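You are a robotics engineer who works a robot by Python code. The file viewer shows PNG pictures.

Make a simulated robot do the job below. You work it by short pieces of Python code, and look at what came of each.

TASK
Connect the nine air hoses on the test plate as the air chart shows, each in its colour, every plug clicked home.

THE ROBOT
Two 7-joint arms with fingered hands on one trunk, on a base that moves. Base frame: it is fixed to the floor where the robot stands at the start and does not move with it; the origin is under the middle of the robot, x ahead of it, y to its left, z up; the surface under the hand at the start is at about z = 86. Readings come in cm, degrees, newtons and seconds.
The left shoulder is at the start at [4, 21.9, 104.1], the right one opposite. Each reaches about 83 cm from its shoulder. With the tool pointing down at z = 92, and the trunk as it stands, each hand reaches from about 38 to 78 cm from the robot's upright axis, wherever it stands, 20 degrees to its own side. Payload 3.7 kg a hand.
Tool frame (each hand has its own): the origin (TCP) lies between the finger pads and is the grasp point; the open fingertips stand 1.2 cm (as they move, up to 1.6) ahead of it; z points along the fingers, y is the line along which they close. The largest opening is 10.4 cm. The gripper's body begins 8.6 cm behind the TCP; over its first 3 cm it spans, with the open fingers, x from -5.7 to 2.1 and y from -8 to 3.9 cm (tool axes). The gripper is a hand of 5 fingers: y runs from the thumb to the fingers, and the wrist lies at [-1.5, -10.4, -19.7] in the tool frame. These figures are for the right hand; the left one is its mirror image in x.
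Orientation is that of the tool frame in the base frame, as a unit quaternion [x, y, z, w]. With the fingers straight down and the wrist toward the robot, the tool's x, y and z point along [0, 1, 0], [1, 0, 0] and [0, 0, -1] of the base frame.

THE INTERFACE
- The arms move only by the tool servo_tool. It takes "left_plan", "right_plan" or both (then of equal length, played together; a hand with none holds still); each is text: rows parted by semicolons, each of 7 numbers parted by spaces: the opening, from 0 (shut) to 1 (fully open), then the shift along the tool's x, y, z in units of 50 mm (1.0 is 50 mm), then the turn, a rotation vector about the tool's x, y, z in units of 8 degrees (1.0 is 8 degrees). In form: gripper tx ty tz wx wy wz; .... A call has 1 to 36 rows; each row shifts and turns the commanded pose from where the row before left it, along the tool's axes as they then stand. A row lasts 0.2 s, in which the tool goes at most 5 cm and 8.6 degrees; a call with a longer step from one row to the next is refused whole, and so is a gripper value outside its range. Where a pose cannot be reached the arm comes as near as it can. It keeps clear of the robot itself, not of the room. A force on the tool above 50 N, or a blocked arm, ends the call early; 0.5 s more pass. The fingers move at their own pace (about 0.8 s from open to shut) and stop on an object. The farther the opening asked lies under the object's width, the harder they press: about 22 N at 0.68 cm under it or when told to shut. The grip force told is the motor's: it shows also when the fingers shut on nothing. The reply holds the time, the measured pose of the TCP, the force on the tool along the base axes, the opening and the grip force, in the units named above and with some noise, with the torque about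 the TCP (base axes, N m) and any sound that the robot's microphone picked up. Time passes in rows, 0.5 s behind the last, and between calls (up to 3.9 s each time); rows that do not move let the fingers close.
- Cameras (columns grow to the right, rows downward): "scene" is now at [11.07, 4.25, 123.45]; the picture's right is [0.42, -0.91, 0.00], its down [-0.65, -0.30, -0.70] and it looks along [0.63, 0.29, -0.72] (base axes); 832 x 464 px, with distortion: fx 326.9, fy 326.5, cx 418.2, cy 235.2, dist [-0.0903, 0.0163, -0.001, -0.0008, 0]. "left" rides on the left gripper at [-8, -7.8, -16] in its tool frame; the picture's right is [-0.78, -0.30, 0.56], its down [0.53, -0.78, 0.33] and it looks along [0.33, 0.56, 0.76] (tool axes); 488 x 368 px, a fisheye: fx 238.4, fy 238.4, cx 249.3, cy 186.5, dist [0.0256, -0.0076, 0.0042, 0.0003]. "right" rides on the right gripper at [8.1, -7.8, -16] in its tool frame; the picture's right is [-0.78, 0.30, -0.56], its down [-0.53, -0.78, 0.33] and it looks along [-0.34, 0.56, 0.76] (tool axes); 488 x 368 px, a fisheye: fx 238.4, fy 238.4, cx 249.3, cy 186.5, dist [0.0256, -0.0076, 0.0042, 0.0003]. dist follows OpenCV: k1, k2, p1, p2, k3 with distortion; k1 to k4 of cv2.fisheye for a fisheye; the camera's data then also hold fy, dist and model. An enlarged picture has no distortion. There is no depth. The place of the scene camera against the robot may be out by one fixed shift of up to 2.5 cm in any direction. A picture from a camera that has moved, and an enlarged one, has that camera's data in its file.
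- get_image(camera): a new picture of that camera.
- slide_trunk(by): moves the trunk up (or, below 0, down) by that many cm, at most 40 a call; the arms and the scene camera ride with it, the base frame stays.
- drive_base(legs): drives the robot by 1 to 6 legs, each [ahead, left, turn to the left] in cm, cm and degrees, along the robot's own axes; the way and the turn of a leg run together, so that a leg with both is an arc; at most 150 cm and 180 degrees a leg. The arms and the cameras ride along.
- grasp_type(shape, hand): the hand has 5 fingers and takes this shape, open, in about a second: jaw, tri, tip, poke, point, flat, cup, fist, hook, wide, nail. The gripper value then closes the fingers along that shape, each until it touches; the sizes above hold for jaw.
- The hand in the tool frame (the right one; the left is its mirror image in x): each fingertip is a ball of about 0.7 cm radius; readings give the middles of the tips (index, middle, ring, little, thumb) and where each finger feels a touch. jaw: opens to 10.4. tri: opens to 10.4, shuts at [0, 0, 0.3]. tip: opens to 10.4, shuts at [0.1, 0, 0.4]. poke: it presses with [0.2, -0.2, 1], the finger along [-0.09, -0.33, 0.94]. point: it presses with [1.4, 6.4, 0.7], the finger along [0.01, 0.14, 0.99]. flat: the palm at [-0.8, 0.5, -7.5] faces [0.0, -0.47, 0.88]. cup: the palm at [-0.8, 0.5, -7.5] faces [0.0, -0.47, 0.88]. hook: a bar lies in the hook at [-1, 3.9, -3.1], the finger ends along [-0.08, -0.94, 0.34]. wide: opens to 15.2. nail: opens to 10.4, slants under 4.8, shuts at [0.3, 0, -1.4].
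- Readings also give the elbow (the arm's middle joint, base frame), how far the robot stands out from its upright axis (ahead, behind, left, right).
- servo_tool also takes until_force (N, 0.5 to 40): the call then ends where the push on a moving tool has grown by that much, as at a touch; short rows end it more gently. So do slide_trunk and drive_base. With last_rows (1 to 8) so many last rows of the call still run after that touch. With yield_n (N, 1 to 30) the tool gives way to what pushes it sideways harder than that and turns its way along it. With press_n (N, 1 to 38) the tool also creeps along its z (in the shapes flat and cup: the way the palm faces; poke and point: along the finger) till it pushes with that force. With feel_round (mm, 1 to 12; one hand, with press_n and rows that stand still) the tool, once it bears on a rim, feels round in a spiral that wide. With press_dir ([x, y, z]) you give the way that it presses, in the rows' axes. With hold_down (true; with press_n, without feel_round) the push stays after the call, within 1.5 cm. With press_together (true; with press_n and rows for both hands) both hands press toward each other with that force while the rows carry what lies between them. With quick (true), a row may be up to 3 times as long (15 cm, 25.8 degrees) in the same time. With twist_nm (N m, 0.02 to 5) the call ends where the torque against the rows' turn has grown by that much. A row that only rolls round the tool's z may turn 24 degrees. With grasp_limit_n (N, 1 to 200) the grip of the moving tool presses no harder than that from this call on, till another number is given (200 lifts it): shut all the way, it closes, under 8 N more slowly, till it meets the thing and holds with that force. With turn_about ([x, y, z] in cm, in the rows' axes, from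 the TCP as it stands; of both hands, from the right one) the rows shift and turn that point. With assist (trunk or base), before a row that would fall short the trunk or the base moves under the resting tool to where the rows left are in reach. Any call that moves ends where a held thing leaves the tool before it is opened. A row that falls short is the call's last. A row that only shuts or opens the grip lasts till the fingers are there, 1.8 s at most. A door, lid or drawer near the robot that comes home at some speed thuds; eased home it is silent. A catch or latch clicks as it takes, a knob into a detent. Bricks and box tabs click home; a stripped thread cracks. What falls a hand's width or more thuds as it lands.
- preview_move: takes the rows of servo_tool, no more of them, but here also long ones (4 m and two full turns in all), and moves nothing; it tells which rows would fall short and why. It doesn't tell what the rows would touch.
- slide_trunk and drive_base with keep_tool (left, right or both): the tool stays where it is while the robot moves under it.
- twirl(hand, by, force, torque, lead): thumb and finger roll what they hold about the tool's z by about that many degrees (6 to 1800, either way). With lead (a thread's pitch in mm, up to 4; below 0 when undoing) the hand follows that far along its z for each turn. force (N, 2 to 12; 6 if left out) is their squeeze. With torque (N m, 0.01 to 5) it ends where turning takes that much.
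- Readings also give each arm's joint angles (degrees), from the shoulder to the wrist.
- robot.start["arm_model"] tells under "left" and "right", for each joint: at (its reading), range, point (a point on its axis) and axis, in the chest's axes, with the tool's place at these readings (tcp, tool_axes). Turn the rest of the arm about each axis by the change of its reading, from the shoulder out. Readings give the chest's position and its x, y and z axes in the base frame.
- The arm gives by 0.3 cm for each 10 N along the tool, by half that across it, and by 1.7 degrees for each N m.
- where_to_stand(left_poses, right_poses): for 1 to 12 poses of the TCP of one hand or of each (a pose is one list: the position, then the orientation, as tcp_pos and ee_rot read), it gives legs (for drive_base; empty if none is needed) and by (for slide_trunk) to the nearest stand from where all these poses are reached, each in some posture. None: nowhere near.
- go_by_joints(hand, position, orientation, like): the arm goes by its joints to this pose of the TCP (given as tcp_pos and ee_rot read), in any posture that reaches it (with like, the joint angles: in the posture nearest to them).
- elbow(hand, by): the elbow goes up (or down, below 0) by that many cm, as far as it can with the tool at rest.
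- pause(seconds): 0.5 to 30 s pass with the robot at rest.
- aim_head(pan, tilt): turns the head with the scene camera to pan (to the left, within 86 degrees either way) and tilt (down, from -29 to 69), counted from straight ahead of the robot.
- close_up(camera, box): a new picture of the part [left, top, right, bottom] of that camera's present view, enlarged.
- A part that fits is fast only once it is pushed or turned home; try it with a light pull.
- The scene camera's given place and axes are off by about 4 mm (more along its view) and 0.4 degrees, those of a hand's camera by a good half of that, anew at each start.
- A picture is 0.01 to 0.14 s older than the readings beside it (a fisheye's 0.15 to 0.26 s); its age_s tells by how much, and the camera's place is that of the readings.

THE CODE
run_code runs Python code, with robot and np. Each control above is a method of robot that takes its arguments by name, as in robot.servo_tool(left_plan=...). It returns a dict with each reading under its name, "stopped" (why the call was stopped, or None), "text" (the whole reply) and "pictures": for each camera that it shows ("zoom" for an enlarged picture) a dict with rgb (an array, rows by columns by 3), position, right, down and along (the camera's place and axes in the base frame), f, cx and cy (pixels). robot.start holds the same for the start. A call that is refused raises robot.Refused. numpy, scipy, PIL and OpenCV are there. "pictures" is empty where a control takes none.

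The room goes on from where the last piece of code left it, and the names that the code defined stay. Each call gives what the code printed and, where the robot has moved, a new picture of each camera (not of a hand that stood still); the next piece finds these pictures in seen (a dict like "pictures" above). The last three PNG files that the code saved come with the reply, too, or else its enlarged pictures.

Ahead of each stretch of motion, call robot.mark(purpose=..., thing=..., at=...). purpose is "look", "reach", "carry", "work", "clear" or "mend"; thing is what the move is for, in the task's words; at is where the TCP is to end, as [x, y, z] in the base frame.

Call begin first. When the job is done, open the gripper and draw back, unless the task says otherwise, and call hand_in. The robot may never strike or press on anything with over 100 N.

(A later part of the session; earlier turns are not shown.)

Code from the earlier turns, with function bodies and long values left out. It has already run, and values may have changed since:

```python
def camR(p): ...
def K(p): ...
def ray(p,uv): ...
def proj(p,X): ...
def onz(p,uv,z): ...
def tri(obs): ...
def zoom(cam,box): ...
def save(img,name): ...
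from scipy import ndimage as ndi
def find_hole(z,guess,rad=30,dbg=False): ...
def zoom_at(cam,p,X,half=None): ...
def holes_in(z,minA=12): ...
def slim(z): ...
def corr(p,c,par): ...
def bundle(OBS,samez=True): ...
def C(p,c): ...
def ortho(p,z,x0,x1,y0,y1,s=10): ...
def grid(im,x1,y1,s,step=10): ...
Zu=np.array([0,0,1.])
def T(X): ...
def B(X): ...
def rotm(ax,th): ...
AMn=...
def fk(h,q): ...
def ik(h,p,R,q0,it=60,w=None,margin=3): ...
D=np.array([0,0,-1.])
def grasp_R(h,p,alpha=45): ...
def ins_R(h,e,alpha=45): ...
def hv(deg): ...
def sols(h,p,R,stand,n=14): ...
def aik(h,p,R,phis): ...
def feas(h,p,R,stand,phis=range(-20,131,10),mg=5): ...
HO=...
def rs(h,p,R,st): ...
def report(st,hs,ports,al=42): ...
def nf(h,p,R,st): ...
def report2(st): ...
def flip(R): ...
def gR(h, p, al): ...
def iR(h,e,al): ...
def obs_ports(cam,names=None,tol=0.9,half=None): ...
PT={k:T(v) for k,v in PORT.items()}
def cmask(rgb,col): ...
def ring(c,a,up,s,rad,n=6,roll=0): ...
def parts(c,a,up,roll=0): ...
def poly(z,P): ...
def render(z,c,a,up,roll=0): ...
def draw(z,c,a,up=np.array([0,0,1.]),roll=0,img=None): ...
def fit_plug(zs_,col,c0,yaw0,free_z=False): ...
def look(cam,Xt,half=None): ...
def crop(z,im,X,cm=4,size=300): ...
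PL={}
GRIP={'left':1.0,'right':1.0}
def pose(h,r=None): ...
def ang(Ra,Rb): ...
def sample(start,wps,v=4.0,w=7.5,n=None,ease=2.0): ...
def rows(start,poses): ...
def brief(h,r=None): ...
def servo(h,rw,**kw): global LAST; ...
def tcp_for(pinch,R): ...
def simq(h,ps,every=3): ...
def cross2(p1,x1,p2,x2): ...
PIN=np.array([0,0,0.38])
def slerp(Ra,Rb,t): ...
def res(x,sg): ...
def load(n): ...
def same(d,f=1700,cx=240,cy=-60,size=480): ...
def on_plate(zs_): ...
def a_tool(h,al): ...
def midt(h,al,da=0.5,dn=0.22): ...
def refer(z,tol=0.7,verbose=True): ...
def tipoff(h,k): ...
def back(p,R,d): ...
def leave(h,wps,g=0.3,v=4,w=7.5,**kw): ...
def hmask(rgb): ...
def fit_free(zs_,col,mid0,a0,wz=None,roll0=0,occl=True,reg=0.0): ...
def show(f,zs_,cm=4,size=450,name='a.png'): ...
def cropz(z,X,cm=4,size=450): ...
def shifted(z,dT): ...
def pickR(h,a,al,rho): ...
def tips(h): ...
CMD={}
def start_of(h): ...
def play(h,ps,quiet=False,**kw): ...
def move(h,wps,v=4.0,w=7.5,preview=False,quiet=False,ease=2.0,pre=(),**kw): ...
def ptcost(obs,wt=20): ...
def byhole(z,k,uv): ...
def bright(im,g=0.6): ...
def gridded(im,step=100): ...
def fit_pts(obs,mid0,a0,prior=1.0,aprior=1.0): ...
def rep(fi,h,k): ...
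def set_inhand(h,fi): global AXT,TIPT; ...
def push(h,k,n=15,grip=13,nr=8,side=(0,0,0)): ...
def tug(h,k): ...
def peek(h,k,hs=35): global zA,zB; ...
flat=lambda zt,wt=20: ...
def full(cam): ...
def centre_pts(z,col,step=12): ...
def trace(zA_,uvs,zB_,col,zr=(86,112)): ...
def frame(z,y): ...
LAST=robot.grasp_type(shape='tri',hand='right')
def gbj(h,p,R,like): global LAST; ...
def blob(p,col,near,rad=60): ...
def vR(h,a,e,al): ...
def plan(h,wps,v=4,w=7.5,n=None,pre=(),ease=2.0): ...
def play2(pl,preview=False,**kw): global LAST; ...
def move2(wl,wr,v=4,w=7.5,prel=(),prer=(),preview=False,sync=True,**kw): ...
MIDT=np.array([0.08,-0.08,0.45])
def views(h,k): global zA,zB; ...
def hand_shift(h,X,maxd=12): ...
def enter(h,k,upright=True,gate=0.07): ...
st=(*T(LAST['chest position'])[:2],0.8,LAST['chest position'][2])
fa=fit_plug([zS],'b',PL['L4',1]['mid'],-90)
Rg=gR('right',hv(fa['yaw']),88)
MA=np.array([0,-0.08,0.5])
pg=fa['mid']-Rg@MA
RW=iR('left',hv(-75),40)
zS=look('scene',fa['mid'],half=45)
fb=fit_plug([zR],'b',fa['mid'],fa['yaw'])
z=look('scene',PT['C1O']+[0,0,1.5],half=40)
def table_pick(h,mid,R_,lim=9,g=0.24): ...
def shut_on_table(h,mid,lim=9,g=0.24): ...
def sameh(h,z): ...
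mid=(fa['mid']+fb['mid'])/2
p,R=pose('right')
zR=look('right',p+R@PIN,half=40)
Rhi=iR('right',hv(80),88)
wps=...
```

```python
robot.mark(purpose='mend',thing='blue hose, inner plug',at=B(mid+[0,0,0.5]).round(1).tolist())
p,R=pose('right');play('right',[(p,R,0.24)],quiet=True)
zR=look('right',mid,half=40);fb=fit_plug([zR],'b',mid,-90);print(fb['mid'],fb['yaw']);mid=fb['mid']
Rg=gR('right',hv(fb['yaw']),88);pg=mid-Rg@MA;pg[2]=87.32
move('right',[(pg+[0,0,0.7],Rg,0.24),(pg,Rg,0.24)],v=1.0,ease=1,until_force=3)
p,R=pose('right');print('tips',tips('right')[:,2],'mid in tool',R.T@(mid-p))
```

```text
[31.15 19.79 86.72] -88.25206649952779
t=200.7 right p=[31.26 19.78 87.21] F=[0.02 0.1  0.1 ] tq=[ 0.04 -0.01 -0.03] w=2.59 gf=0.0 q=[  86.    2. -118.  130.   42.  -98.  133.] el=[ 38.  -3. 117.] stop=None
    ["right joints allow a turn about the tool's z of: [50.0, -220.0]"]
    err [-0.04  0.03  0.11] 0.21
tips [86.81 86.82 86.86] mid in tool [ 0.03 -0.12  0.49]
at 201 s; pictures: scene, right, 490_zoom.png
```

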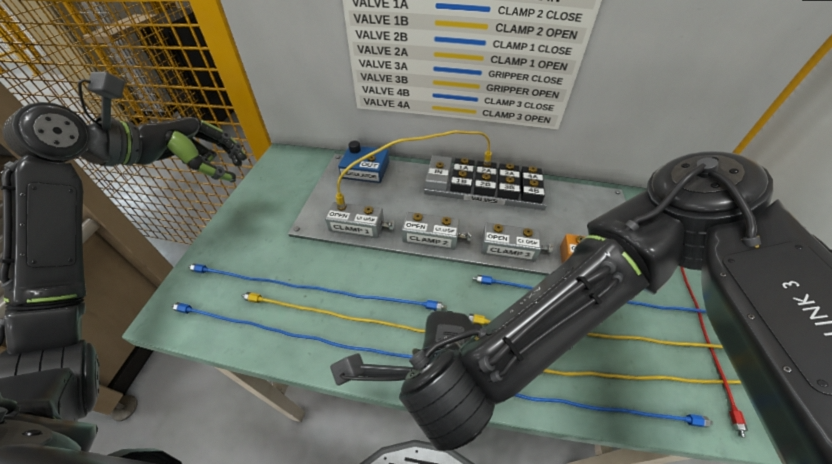

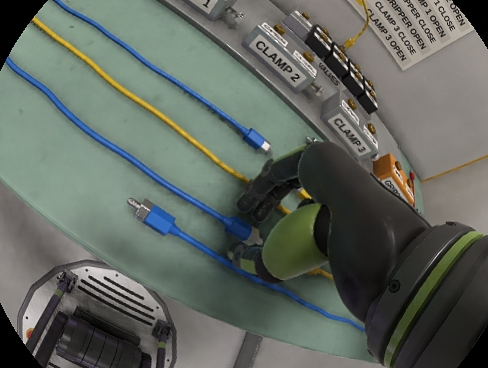

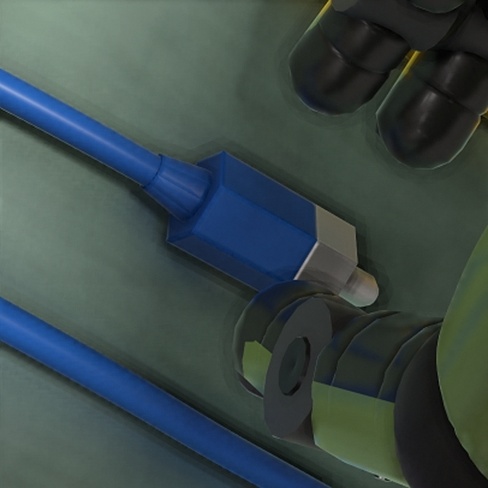

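```python
p,R=start_of('right')
play('right',[(p+[0,0,0.03],R,0.0)]*3,grasp_limit_n=9);print('tips',tips('right')[:,2],LAST['right_fingertips'])
p,R=pose('right');zR=look('right',p+R@PIN,half=40);save(bright(zR['rgb'],.7),'a.png')
```

```text
t=202.3 right p=[31.27 19.89 87.27] F=[ 0.07 -0.63  2.  ] tq=[-0.02  0.02  0.01] w=1.1 gf=5.2 q=[  86.    2. -118.  130.   42.  -98.  133.] el=[ 38.  -3. 117.] stop=None
    ['left_mean force: [-0.12, -0.19, -0.19]', 'right_mean force: [-0.11, -0.21, 1.1]', 'right_touch: [[0.87, 0.79, 0.56], [-0.82, 0.75, 0.59], -, -, [0.13, -0.8, 0.64]]', "right joints allow a turn about the tool's z of: [50.0, -220.0]"]
    err [-0.04 -0.08  0.08] 0.21
tips [86.84 86.93 86.96] [[0.9, 1.33, 0.4], [-0.79, 1.34, 0.37], [-2.57, -0.64, -6.12], [-3.6, -0.7, -6.65], [-0.02, -1.3, 0.31]]
at 202 s; pictures: scene, right, a.png
```

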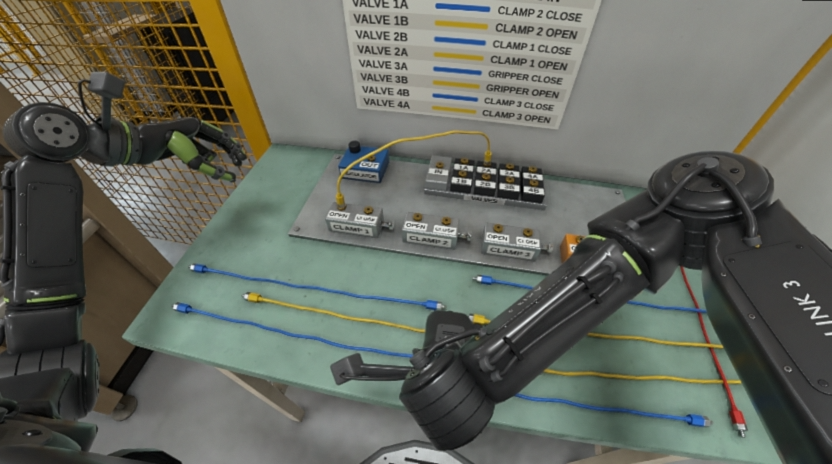

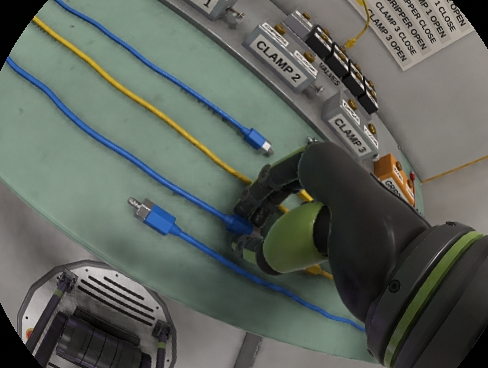

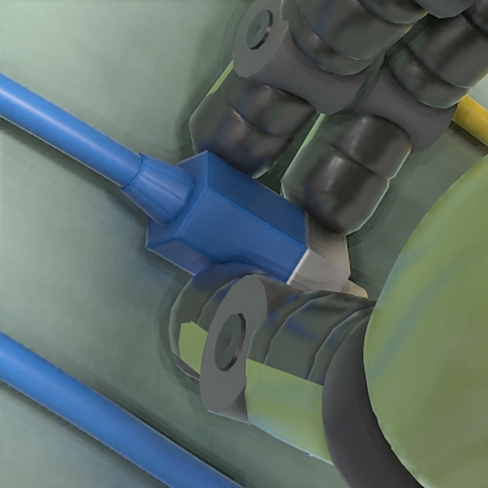

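```python
robot.mark(purpose='carry',thing='blue hose, raised by its inner plug',at=B([33,22,97]).round(1).tolist())
p,R=start_of('right')
play('right',[(p+[0,0.1*dz,dz],R,0.0) for dz in (0.15,0.35,0.7,1.3,2.1,3.0)],grasp_limit_n=6);print(LAST['right_fingertips'])
p,R=pose('right');zR2=look('right',p+R@PIN,half=40);save(np.hstack([bright(zR['rgb'],.7),bright(zR2['rgb'],.7)]),'a.png')
```

```text
t=203.9 right p=[31.37 19.99 88.96] F=[-0.01  0.41  0.8 ] tq=[-0.02  0.03  0.02] w=0.0 gf=1.0 q=[  87.    3. -115.  131.   45. -100.  132.] el=[ 38.  -3. 118.] stop=stopped in row 6 (right hand): the held thing left the tool; the commanded pose is now the measured one
    ["right joints allow a turn about the tool's z of: [50.0, -210.0]", 'stopped in row 6 (right hand): the held thing left the tool; the commanded pose is now the measured one']
    err [-0.15  0.12  1.39] 0.21
[[0.86, 0.58, 0.38], [-0.85, 0.69, 0.43], [-2.56, -0.68, -5.56], [-3.73, -0.82, -6.16], [0.0, -0.81, 0.29]]
at 204 s; pictures: scene, right, a.png
```

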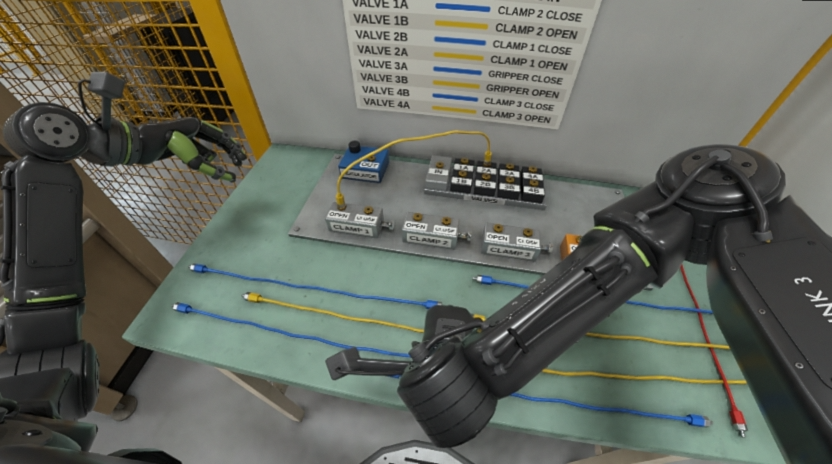

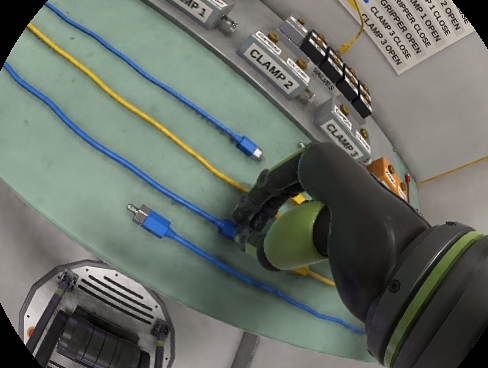

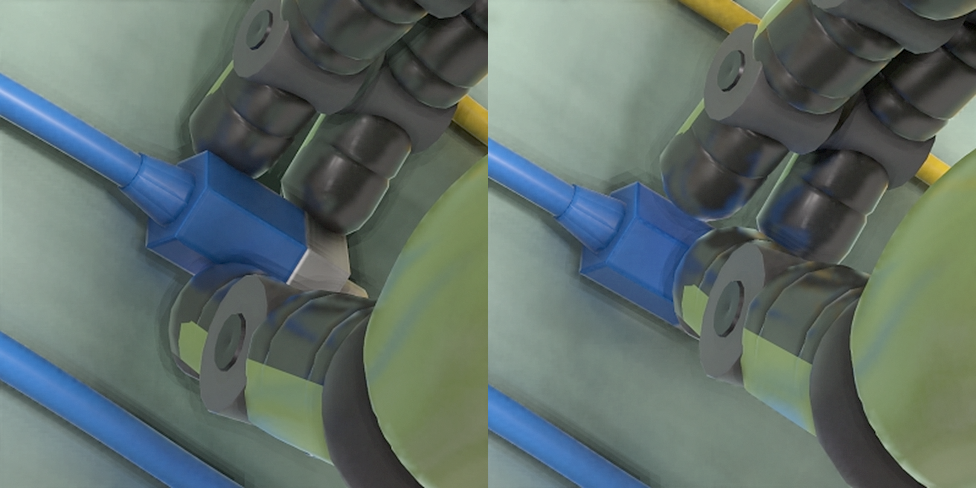

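```python
zE=look('scene',[35,72,86],half=75);pl=full('left');save(gridded(zE['rgb']),'a.png')
def edge_v(z,us,v0,v1):
    out=[]
    for u in us:
        vs=np.arange(v0,v1,0.02*np.sign(v1-v0));q=proj(z,B(np.c_[np.full(len(vs),u),vs,np.full(len(vs),86.0)]))
        im=z['rgb'].astype(float);g=ndi.map_coordinates(im[...,1]-im[...,0],[q[:,1],q[:,0]],order=1,cval=0);ref=np.median(g[:20]);out.append(round(float(vs[np.argmax(g<ref/2)]),2))
    return out
print(edge_v(zE,[27,34,36,43,46],70.5,80))
zS=look('scene',PL['L4',0]['mid']);fa=fit_plug([zS],'b',PL['L4',0]['mid'],90);print(fa['mid'],fa['yaw'])
for v in (66,77):
    for al in (45,65): print(v,al,rs('left',(31,v,87),gR('left',hv(90),al),st))
```

```text
[73.88, 73.88, 73.86, 73.9, 72.92]
[31.11 65.62 86.72] 89.4412393242753
66 45 neg -10..110 pos -
66 65 neg -20..90 pos 20..80
77 45 neg -20..90 pos -
77 65 neg -20..80 pos 0..70
at 204 s; pictures: a.png
```

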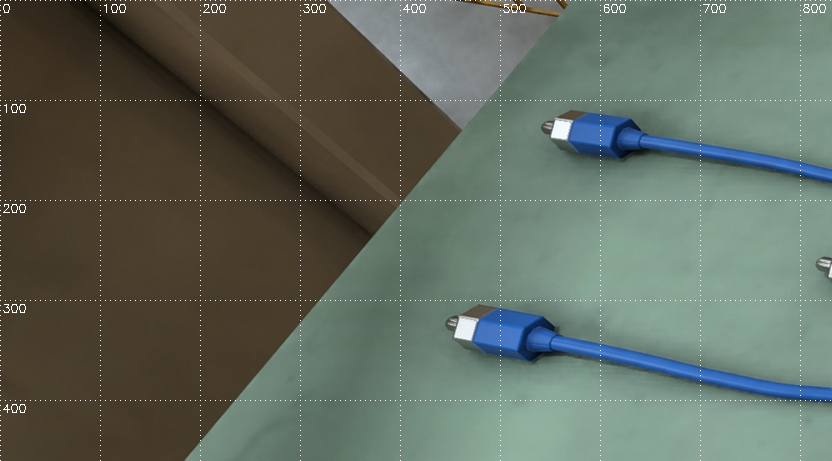

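```python
import inspect
print(pose('left'),pose('right'))
print(GRIP,CMD.keys(),st)
z=full('scene'); 
```

```text
(array([ 50.18,  58.13, 104.08]), array([[-0.2 ,  0.97,  0.17],
       [ 0.74,  0.26, -0.62],
       [-0.64,  0.  , -0.76]])) (array([31.37, 19.99, 88.96]), array([[-0.03,  1.  ,  0.  ],
       [ 1.  ,  0.03, -0.03],
       [-0.03,  0.  , -1.  ]]))
{'left': np.float64(0.3), 'right': 0.0} dict_keys(['left']) (np.float64(2.2885178639260944), np.float64(17.723735102581827), 0.8, 120.49)
at 204 s; pictures: none, as the robot has not moved
```

```python
z=full('scene'); print(z.keys())
import cv2
save(cv2.resize(z['rgb'],None,fx=2,fy=2,interpolation=cv2.INTER_CUBIC),'a.png')
print(PT,PL,HO,D,Zu,PIN,MA,MIDT)
```

```text
dict_keys(['position', 'right', 'down', 'along', 'f', 'cx', 'cy', 'fy', 'dist', 'model', 'age_s', 'rgb'])
{'1A': array([75.95, 20.5 , 91.69]), '2A': array([75.96, 15.29, 91.67]), 'IN': array([73.35, 25.92, 91.69]), '3A': array([75.98, 10.08, 91.67]), '4A': array([76.  ,  4.87, 91.65]), '1B': array([71.13, 20.5 , 91.69]), '2B': array([71.15, 15.29, 91.67]), '3B': array([71.16, 10.08, 91.67]), '4B': array([71.17,  4.88, 91.66]), 'OUT': array([72.83, 41.85, 91.69]), 'C1O': array([56.31, 43.35, 91.7 ]), 'C1C': array([56.3 , 37.72, 91.7 ]), 'C2O': array([56.31, 27.8 , 91.69]), 'C2C': array([56.31, 22.19, 91.69]), 'C3O': array([56.31, 12.29, 91.69]), 'C3C': array([56.3 ,  6.67, 91.68]), 'GO': array([56.33, -3.25, 91.66]), 'GC': array([56.33, -8.88, 91.67])} {('L1', 0): {'mid': array([44.59, 68.29, 86.8 ]), 'yaw': np.float64(91.00894414309856), 'c': array([28.5 , 77.57, 86.8 ]), 'a': array([-0.23,  0.97,  0.  ]), 'roll': np.float64(0.2480694537287976), 'cost': np.float64(-4.977008191880352)}, ('L1', 1): {'mid': array([45.47, 22.52, 86.8 ]), 'yaw': np.float64(-89.00188040390714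), 'c': array([39.84, 30.53, 86.8 ]), 'a': array([ 0.23, -0.97,  0.  ]), 'roll': np.float64(0.3613931705306176), 'cost': np.float64(-3.2046673635625)}, ('L2', 0): {'mid': array([39.42, 67.71, 86.8 ]), 'yaw': np.float64(91.21025551618973), 'c': array([23.57, 75.89, 86.8 ]), 'a': array([-0.24,  0.97,  0.  ]), 'roll': np.float64(0.06393998998571093), 'cost': np.float64(-5.752627231972066)}, ('L2', 1): {'mid': array([40.51, 21.95, 86.8 ]), 'yaw': np.float64(-88.52218754827115), 'c': array([35.13, 28.91, 86.8 ]), 'a': array([ 0.24, -0.97,  0.  ]), 'roll': np.float64(0.27612489380540733), 'cost': np.float64(-3.3764243084466967)}, ('L3', 0): {'mid': array([35.75, 53.83, 86.8 ]), 'yaw': np.float64(89.66913126812621), 'c': array([23.02, 61.54, 86.8 ]), 'a': array([-0.21,  0.98,  0.  ]), 'roll': np.float64(-0.19370994284371656), 'cost': np.float64(-4.746810855726554)}, ('L3', 1): {'mid': array([35.88,  8.07, 86.8 ]), 'yaw': np.float64(-89.34066930093051), 'c': array([33.59, 14.36, 86.8 ]), 'a': array([ 0.23, -0.97,  0.  ]), 'roll': np.float64(0.2476999784835047), 'cost': np.float64(-4.273585224334553)}, ('L4', 0): {'mid': array([31.06, 65.71, 86.8 ]), 'yaw': np.float64(89.48966465471005), 'c': array([15.88, 72.14, 86.8 ]), 'a': array([-0.21,  0.98,  0.  ]), 'roll': np.float64(-0.10383307923891194), 'cost': np.float64(-6.627292685744005)}, ('L4', 1): {'mid': array([31.08, 19.98, 86.8 ]), 'yaw': np.float64(-89.78813311450729), 'c': array([26.32, 24.94, 86.8 ]), 'a': array([ 0.22, -0.98,  0.  ]), 'roll': np.float64(0.15519353246527887), 'cost': np.float64(-3.9067166775594377)}} {'R1': ((47.7, 13.5), (47.9, -32.6)), 'R2': ((39.8, 14.7), (41.3, -31.7)), 'R3': ((32, 11.7), (35.9, -34.6)), 'R4': ((28.3, 26.8), (28.5, -19.6)), 'L1': ((45.1, 68.9), (46, 22.6)), 'L2': ((39.8, 68), (40.8, 21.7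)), 'L3': ((36.1, 54.5), (36.3, 7.9)), 'L4': ((31, 66), (31.4, 19.7))} [ 0.  0. -1.] [0. 0. 1.] [0.   0.   0.38] [ 0.   -0.08  0.5 ] [ 0.08 -0.08  0.45]
at 204 s; pictures: a.png
```

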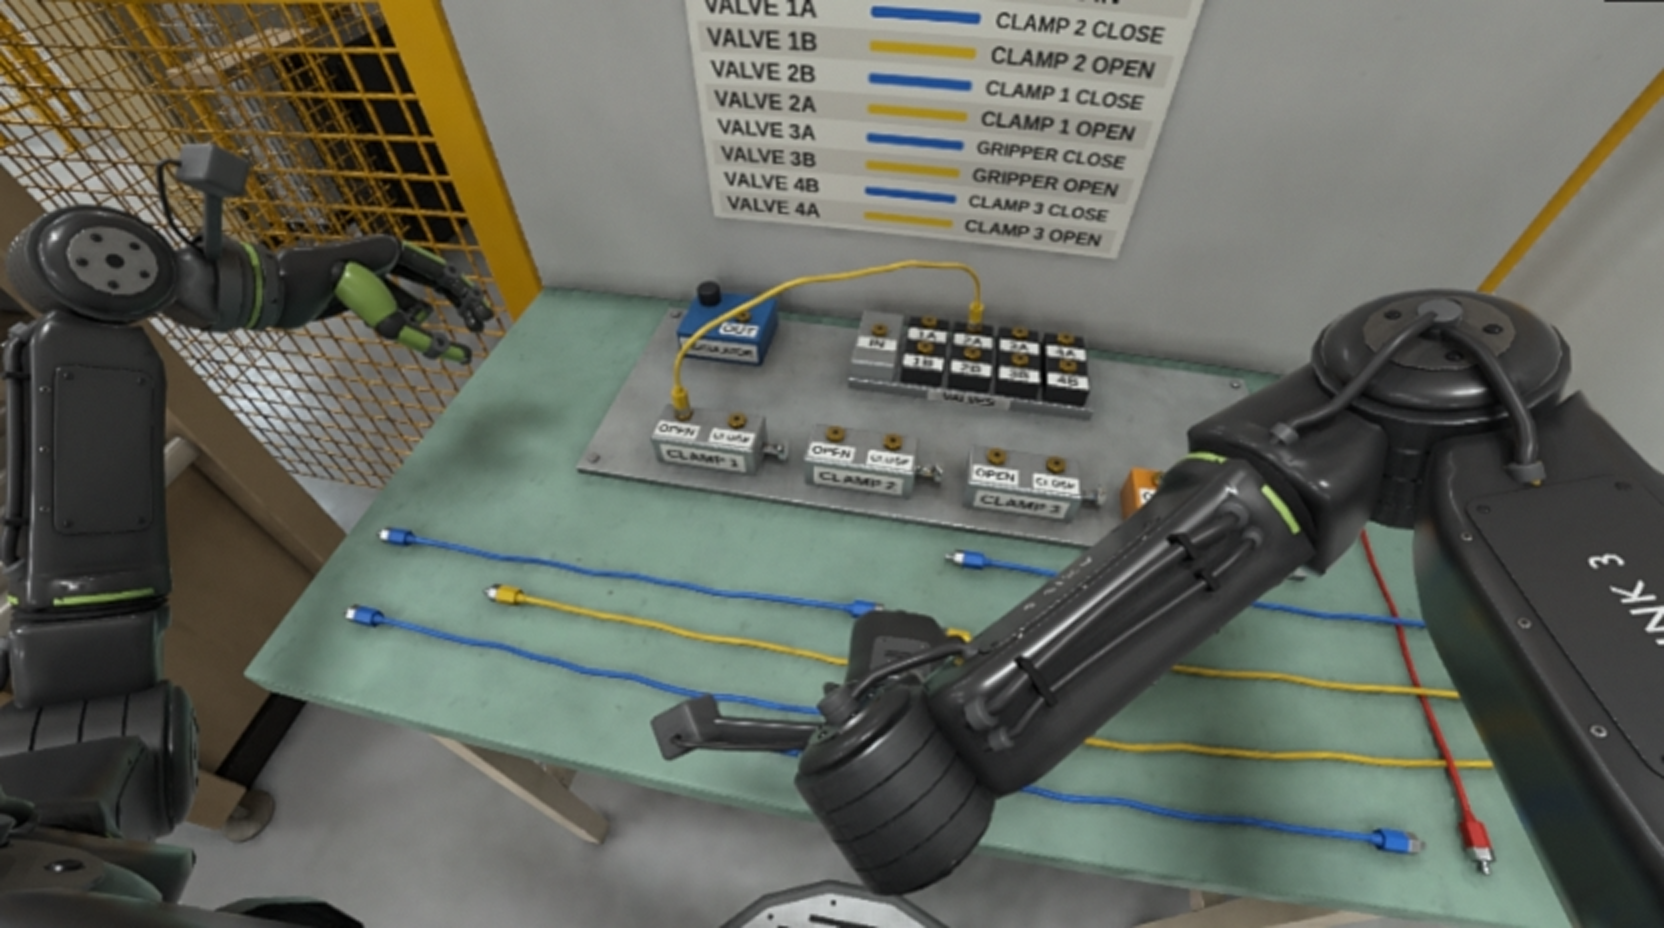

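```python
zs=refer(look('scene',[31,65.7,86.7],half=45))
f=fit_plug([zs],'b',np.array([31.06,65.7]),90);print(f['mid'],f['yaw'],f['cost'])
show(f,[zs])
mid=f['mid'].copy();mid[2]=86.72
a=hv(f['yaw']);Rp=pickR('left',a,45,6);print(Rp)
def slidepose(h,mid,R,clear=0.15):
    s_=1 if h=='left' else -1
    a=R@a_tool(h,45)
    p=mid-R@(0.45*a_tool(h,45)+[0,-0.05,0]);idx=R@np.array([-0.84*s_,2.3,0.37]);p[2]=86.7+clear-min(idx[2],(R@np.array([0,-2.4,0.32]))[2]);return p
pg=slidepose('left',mid,Rp);print(pg,(pg+np.array(LAST['left_fingertips'])@Rp.T))
Rr=iR('right',hv(55),40);pr=np.array([42,12,103.])
print(rs('right',pr,Rr,st),rs('left',pg,Rp,st),rs('left',pg+[0,11.5,-1],Rp,st))
wl=[(np.array([36,63,96.]),slerp(pose('left')[1],Rp,0.7),0.3),(pg+[0,0,2.2],Rp,0.3)]
wr=[(pose('right')[0]+[0,0,5],pose('right')[1],0.1),(pr,Rr,0.3)]
a_,b_=move2(wl,wr,preview=True);simq('left',a_);simq('right',b_)
```

```text
[31.11 65.63 86.72] 89.71618084046571 -6.688366276995847
[[-0.07  0.99  0.08]
 [ 0.71 -0.    0.71]
 [ 0.7   0.1  -0.7 ]]
[31.15 65.18 87.46] [[33.54 64.85 86.87]
 [33.36 66.03 88.03]
 [29.88 63.05 92.97]
 [29.59 63.34 94.2 ]
 [28.79 65.46 87.03]]
neg - pos - neg 0..110 pos - neg -20..90 pos -
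14 rows ['right hand would fall short: row 9, 10 (row 9: joint 4 at its end (1 is at the shoulder); short by 1.7 cm and 5.0 degrees; the last pose is in reach with the trunk moved by -10.0 cm; with assist the robot looks for a place from which the rows are in reach)']
0 True [ 16.  47.  22. 102.  71. -85.  28.] [ 13.  64. 100.]
3 True [  5.  51.  28. 116.  63. -87.  24.] [  9.  65. 101.]
6 True [-10.  50.  33. 130.  49. -87.  17.] [  4.  65. 101.]
9 True [-26.  45.  32. 140.  26. -82.  10.] [ -2.  63. 100.]
12 True [-39.  36.  22. 141.  -7. -69.   6.] [-9. 59. 99.]
13 True [-40.  35.  20. 140. -10. -67.   6.] [-9. 58. 99.]
0 True [  88.    3. -113.  131.   46. -100.  131.] [ 38.  -3. 118.]
3 True [  93.    6. -104.  137.   53. -104.  135.] [ 38.  -5. 121.]
6 True [  94.   13.  -99.  143.   50. -107.  146.] [ 38.  -9. 122.]
7 False [  94.   16.  -98.  143.   50. -106.  148.] [ 38. -10. 122.]
8 False [  95.   19.  -98.  143.   49. -105.  151.] [ 37. -12. 123.]
9 False [  97.   22.  -99.  143.   48. -103.  153.] [ 37. -14. 123.]
10 False [  99.   26. -101.  143.   46.  -99.  156.] [ 36. -16. 124.]
11 False [ 100.   30. -104.  143.   42.  -95.  160.] [ 35. -18. 125.]
12 False [ 102.   33. -108.  143.   39.  -92.  163.] [ 34. -19. 125.]
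13 False [ 105.   34. -111.  143.   38.  -89.  165.] [ 33. -20. 126.]
at 204 s; pictures: scene, a.png
```

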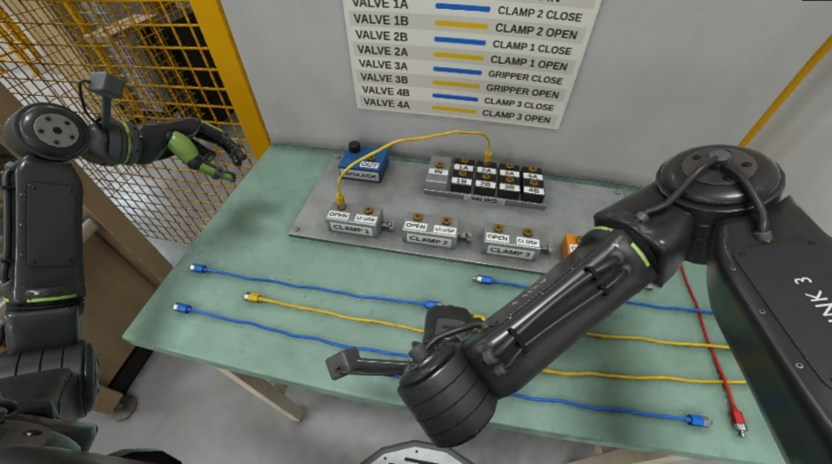

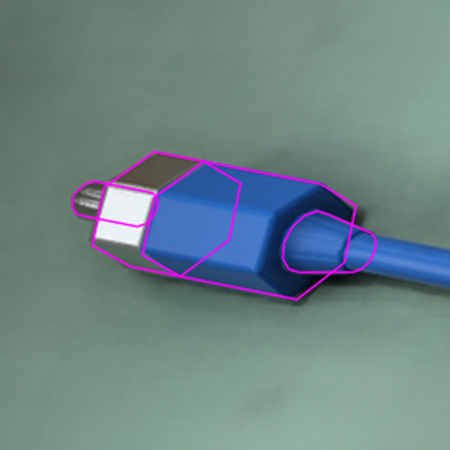

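```python
for u,v in [(46,20),(46,26),(46,32),(48,26),(50,26)]:
    print(u,v,[ (e,rs('right',[u,v,97],iR('right',hv(e),40),st)) for e in (10,30,50,70)])
for u,v in [(46,36),(46,42),(48,36),(50,40),(54,40)]:
    print('L',u,v,[ (e,rs('left',[u,v,124],iR('left',hv(e),40),st)) for e in (-80,-60,-40,-20,0)])
for e in (20,35,50,65,80): 
    print(e,[(x[0],x[1].round().tolist(),x[2].round().tolist()) for x in feas('right',PT['2B']+[0,0,2.5],iR('right',hv(e),40),st,phis=(20,50,80)) if x[1][5]<0])
for e in (-20,-10,0,10): 
    print('L',e,rs('left',PT['C1C']+[0,0,2.5],iR('left',hv(e),40),st))
print(AMn['right']['rng'],AMn['left']['rng'])
```

```text
46 20 [(10, 'neg 120..130 pos 120..130'), (30, 'neg 0..130 pos 0..130'), (50, 'neg -10..90 pos -10..130'), (70, 'neg -10..110 pos 100..130')]
46 26 [(10, 'neg - pos -'), (30, 'neg 120..130 pos 110..130'), (50, 'neg 0..90 pos 0..130'), (70, 'neg -10..110 pos 90..130')]
46 32 [(10, 'neg - pos -'), (30, 'neg - pos 100..100'), (50, 'neg 10..90 pos 10..130'), (70, 'neg 0..110 pos 90..130')]
48 26 [(10, 'neg 110..110 pos 110..110'), (30, 'neg 10..130 pos 10..130'), (50, 'neg 0..90 pos 0..130'), (70, 'neg 0..110 pos 90..130')]
50 26 [(10, 'neg 110..110 pos 110..110'), (30, 'neg 10..10 pos 10..130'), (50, 'neg 0..100 pos 0..130'), (70, 'neg 0..120 pos 80..130')]
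L 46 36 [(-80, 'neg 30..100 pos 30..100'), (-60, 'neg 50..100 pos 50..100'), (-40, 'neg 80..120 pos 80..120'), (-20, 'neg 110..130 pos 110..130'), (0, 'neg - pos 130..130')]
L 46 42 [(-80, 'neg 30..90 pos 30..90'), (-60, 'neg 40..90 pos 40..90'), (-40, 'neg 70..100 pos 70..100'), (-20, 'neg 100..120 pos 100..120'), (0, 'neg - pos 120..130')]
L 48 36 [(-80, 'neg 30..100 pos 30..100'), (-60, 'neg 50..110 pos 50..110'), (-40, 'neg 80..120 pos 80..120'), (-20, 'neg 110..130 pos 110..130'), (0, 'neg - pos 130..130')]
L 50 40 [(-80, 'neg 30..100 pos 30..100'), (-60, 'neg 40..100 pos 40..100'), (-40, 'neg 70..120 pos 70..120'), (-20, 'neg 100..130 pos 100..130'), (0, 'neg - pos 120..130')]
L 54 40 [(-80, 'neg 20..100 pos 20..100'), (-60, 'neg 40..110 pos 40..110'), (-40, 'neg 60..120 pos 60..120'), (-20, 'neg 90..130 pos 90..130'), (0, 'neg 120..130 pos 120..130')]
20 [(20, [51.0, -11.0, -34.0, 58.0, -27.0, -82.0, 118.0], [31.0, 4.0, 102.0]), (50, [61.0, -2.0, -60.0, 58.0, -2.0, -86.0, 132.0], [35.0, -1.0, 106.0]), (80, [74.0, 2.0, -87.0, 58.0, 22.0, -83.0, 147.0], [37.0, -3.0, 112.0])]
35 [(20, [46.0, -5.0, -32.0, 68.0, -18.0, -74.0, 103.0], [30.0, 0.0, 100.0]), (50, [58.0, 6.0, -58.0, 68.0, 2.0, -77.0, 120.0], [34.0, -5.0, 104.0]), (80, [73.0, 11.0, -86.0, 68.0, 22.0, -73.0, 138.0], [37.0, -8.0, 112.0])]
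50 [(20, [45.0, -1.0, -29.0, 72.0, -5.0, -66.0, 86.0], [30.0, -2.0, 99.0]), (50, [56.0, 12.0, -55.0, 72.0, 11.0, -65.0, 105.0], [33.0, -9.0, 104.0]), (80, [72.0, 18.0, -84.0, 72.0, 25.0, -60.0, 125.0], [36.0, -11.0, 111.0])]
65 [(20, [45.0, 2.0, -26.0, 71.0, 12.0, -60.0, 65.0], [30.0, -4.0, 99.0]), (50, [56.0, 15.0, -52.0, 71.0, 25.0, -54.0, 86.0], [33.0, -11.0, 104.0]), (80, [72.0, 22.0, -83.0, 71.0, 35.0, -45.0, 106.0], [35.0, -14.0, 111.0])]
80 [(20, [48.0, 4.0, -23.0, 64.0, 31.0, -57.0, 42.0], [32.0, -5.0, 101.0]), (50, [58.0, 17.0, -50.0, 64.0, 46.0, -47.0, 59.0], [33.0, -11.0, 105.0]), (80, [72.0, 23.0, -81.0, 64.0, 59.0, -34.0, 74.0], [35.0, -14.0, 112.0])]
L -20 neg -10..90 pos -10..130
L -10 neg -10..130 pos -10..130
L 0 neg -10..130 pos -10..130
L 10 neg -10..130 pos -10..130
[[ -66.  170.]
 [ -23.  147.]
 [-147.  147.]
 [   2.  144.]
 [-164.  164.]
 [-115.  115.]
 [-172.  172.]] [[ -66.  170.]
 [ -23.  147.]
 [-147.  147.]
 [   2.  144.]
 [-164.  164.]
 [-115.  115.]
 [-172.  172.]]
at 204 s; pictures: none, as the robot has not moved
```

```python
Rr=iR('right',hv(70),40);pr=np.array([45,18,99.])
wr=[(pose('right')[0]+[2,0,4],slerp(pose('right')[1],Rr,0.15),0.1),(pr,Rr,0.3)]
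a_,b_=move2(wl,wr,preview=True);simq('right',b_)
```

```text
14 rows ['every row is in reach']
0 True [  88.    3. -114.  131.   45.  -99.  131.] [ 38.  -4. 118.]
3 True [  92.   11. -108.  135.   45.  -96.  133.] [ 38.  -8. 120.]
6 True [  92.   20. -105.  136.   40.  -91.  136.] [ 37. -12. 121.]
9 True [  90.   28. -104.  136.   33.  -85.  140.] [ 36. -17. 120.]
12 True [  87.   34. -103.  134.   25.  -78.  145.] [ 34. -20. 118.]
13 True [  86.   35. -102.  133.   25.  -77.  145.] [ 34. -20. 118.]
at 204 s; pictures: scene
```

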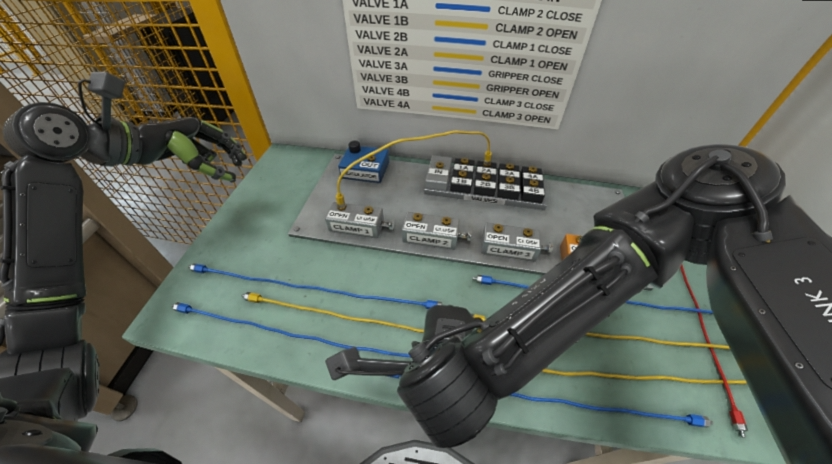

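```python
robot.mark(purpose='reach',thing='blue hose plug',at=B(pg).round(1).tolist())
move2(wl,wr)
zl=look('left',mid,half=45);zs=refer(look('scene',mid,half=45))
f=fit_plug([zl],'b',mid[:2],90);print(f['mid'],f['yaw'],f['cost']);show(f,[zl,zs]);print(tips('left'))
```

```text
t=207.2 left p=[31.31 65.36 89.81] F=[ 0.48  0.3  -0.4 ] tq=[ 0.02 -0.03  0.  ] w=3.04 gf=0.0 q=[-39.  35.  21. 140.  -9. -67.   5.] el=[-9. 58. 99.] stop=None
    ["left joints allow a turn about the tool's z of: [190.0, -70.0]", "right joints allow a turn about the tool's z of: [60.0, -360.0]"]
    err [-0.16 -0.19 -0.15] 0.3
t=207.2 right p=[44.77 18.   99.13] F=[-0.14 -0.17  0.2 ] tq=[-0.02 -0.01 -0.01] w=3.1 gf=0.1 q=[  87.   35. -102.  134.   25.  -77.  145.] el=[ 34. -20. 118.] stop=None
    ["left joints allow a turn about the tool's z of: [190.0, -70.0]", "right joints allow a turn about the tool's z of: [60.0, -360.0]"]
    err [ 0.23 -0.   -0.13] 0.17
[30.74 64.99 86.72] 88.39126395652715 -2.838550042640731
[[33.7  65.03 89.22]
 [33.52 66.21 90.39]
 [28.95 65.65 89.37]]
at 207 s; pictures: scene, right, left, a.png
```

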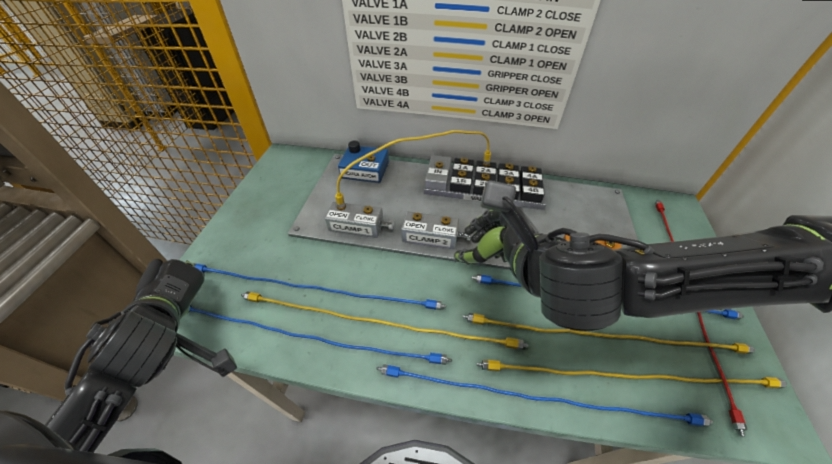

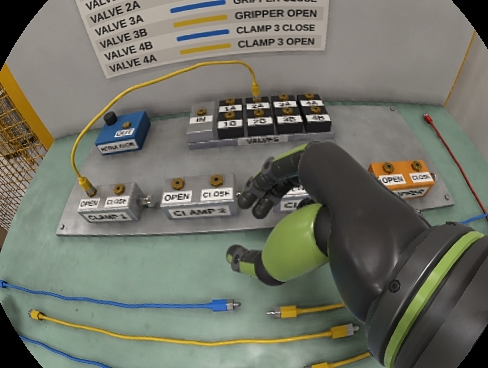

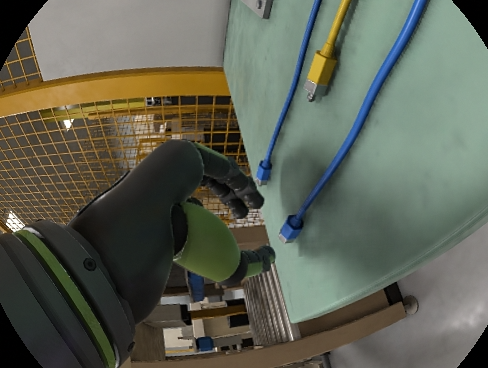

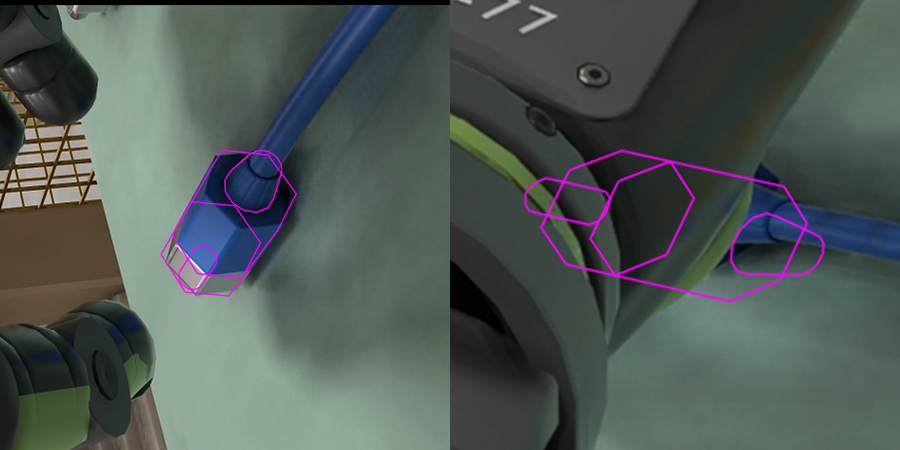

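```python
s0=full('scene');l0=full('left')
za=zoom('scene',[0,150,260,410]);zb=zoom('left',[200,200,420,368])
save(np.hstack([gridded(cv2.resize(za['rgb'],(700,700))),gridded(cv2.resize(zb['rgb'],(int(700*zb['rgb'].shape[1]/zb['rgb'].shape[0]),700)))]),'a.png');print(za['rgb'].shape,zb['rgb'].shape)
print(T(tri([(s0,(127,410)),(l0,(410,305))])[0] if isinstance(tri([(s0,(127,410)),(l0,(410,305))]),tuple) else tri([(s0,(127,410)),(l0,(410,305))])))
```

```text
(461, 832, 3) (488, 488, 3)
[ 15.8  134.33   6.33]
at 207 s; pictures: a.png
```

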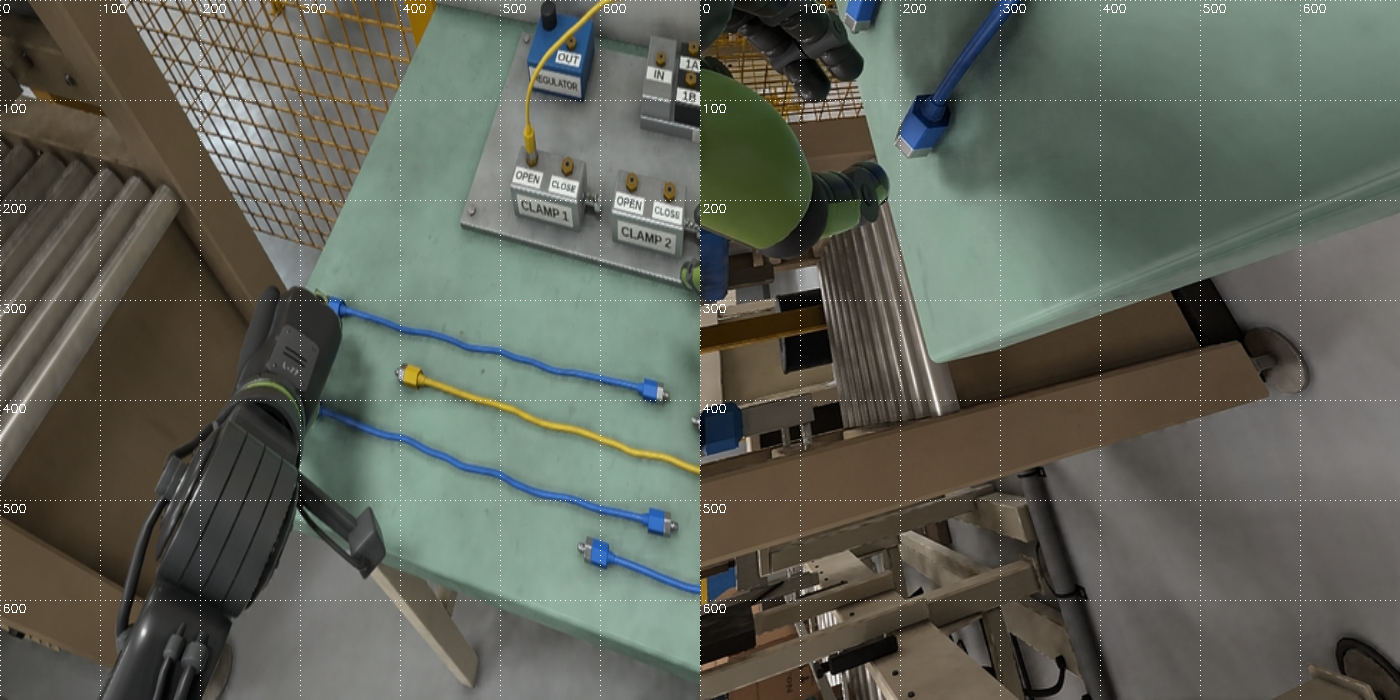

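```python
h='left';mid=np.array([31.0,65.5,86.72]);pg=slidepose(h,mid,Rp);p,R=pose(h);pc,_=start_of(h);pg=pg+(pc-p)*[1,1,1]
robot.mark(purpose='reach',thing='blue hose plug',at=B(pg).round(1).tolist())
move(h,[(pg,Rp,0.3)],v=1.0,until_force=3,ease=1);print(tips(h))
p,R=start_of(h)
play(h,[(p,R,0)],grasp_limit_n=3);print(tips(h),LAST['left_fingertips'])
zl=look('left',mid,half=40);save(np.hstack([bright(zl['rgb']),cv2.resize(same(zl),zl['rgb'].shape[:2])]),'a.png')
```

```text
t=208.7 left p=[31.08 65.01 87.4 ] F=[0.43 1.03 2.9 ] tq=[ 0.02 -0.06  0.04] w=3.04 gf=0.0 q=[-40.  32.  18. 138. -14. -63.   6.] el=[-10.  57.  98.] stop=None
    ['left_touch: [[-1.16, 2.39, 1.25], -, -, -, -]', "left joints allow a turn about the tool's z of: [170.0, -60.0]"]
    err [-0.19 -0.15 -0.09] 0.37
[[33.47 64.68 86.82]
 [33.28 65.87 87.99]
 [28.72 65.3  86.95]]
t=210.2 left p=[30.98 64.94 87.64] F=[0.75 0.14 6.4 ] tq=[-0.   -0.1   0.03] w=0.32 gf=2.9 q=[-40.  32.  18. 138. -14. -63.   6.] el=[-10.  57.  98.] stop=None
    ['left_mean force: [0.97, 0.41, 4.26]', 'left_touch: [[-1.23, 1.03, 1.07], [0.45, 0.49, 1.06], -, -, [-0.26, -0.7, 0.61]]', 'right_mean force: [-0.08, -0.15, -0.17]', "left joints allow a turn about the tool's z of: [170.0, -60.0]"]
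    err [-0.1  -0.08 -0.33] 0.71
[[32.29 64.67 86.83]
 [31.72 65.74 88.03]
 [29.88 65.24 87.36]] [[-0.86, 1.21, 0.49], [0.78, 0.77, 0.36], [2.49, -0.77, -5.71], [3.54, -0.76, -6.44], [0.1, -1.13, 0.31]]
at 210 s; pictures: scene, left, a.png
```

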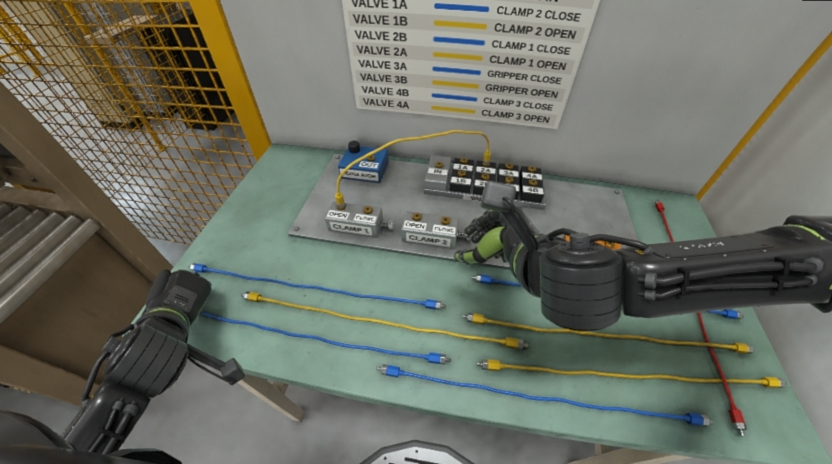

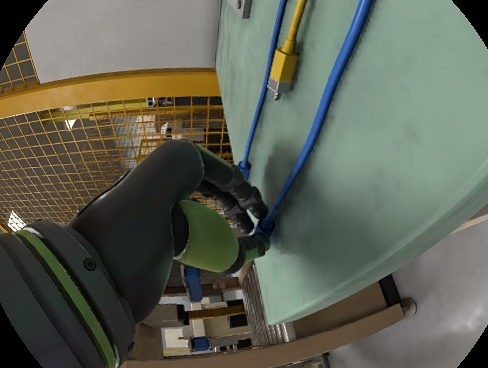

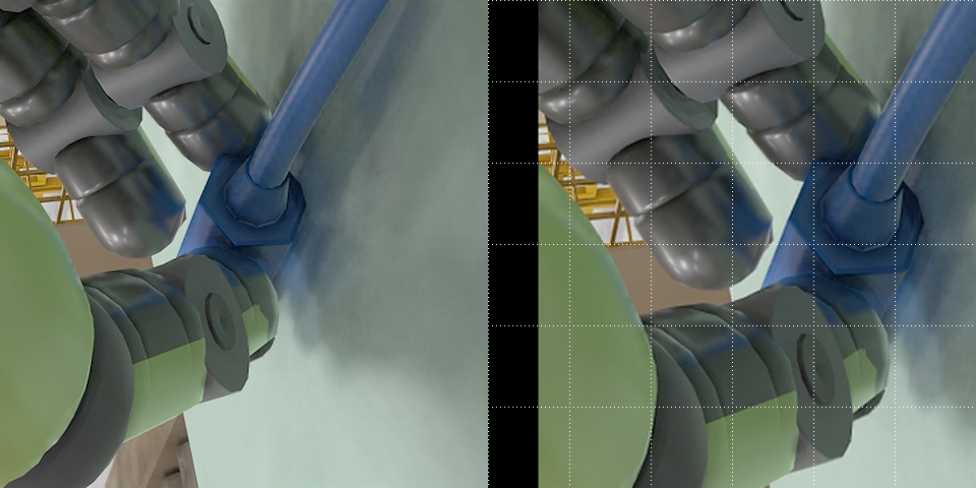

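```python
pc,Rc=start_of(h);pe=pc+[0,11.3,0.3]
robot.mark(purpose='carry',thing='blue hose plug to the table edge',at=B(pe).round(1).tolist())
move(h,[(pc+[0,1.0,0.28],Rc,0),(pe,Rc,0)],v=1.5);print(tips(h),LAST['left_fingertips'])
p,R=pose(h);zl=look('left',p+R@MA,half=40);save(np.hstack([bright(zl['rgb']),cv2.resize(same(zl),zl['rgb'].shape[:2])]),'a.png')
```

```text
t=213.0 left p=[30.91 76.28 87.55] F=[-0.48 -0.3   0.9 ] tq=[0.04 0.03 0.  ] w=0.05 gf=2.9 q=[-47.  40.  35. 123.   3. -47.   5.] el=[-11.  61. 103.] stop=stopped in row 10 (left hand): the held thing left the tool; the commanded pose is now the measured one
    ["left joints allow a turn about the tool's z of: [180.0, -70.0]", 'stopped in row 10 (left hand): the held thing left the tool; the commanded pose is now the measured one']
    err [-0.02 -0.11  0.06] 0.35
[[31.61 75.94 86.69]
 [31.42 77.04 87.97]
 [30.44 76.4  87.29]] [[-0.89, 0.61, 0.43], [0.8, 0.55, 0.28], [2.45, -0.64, -6.09], [3.56, -0.73, -6.63], [-0.06, -0.49, 0.23]]
at 213 s; pictures: scene, left, a.png
```

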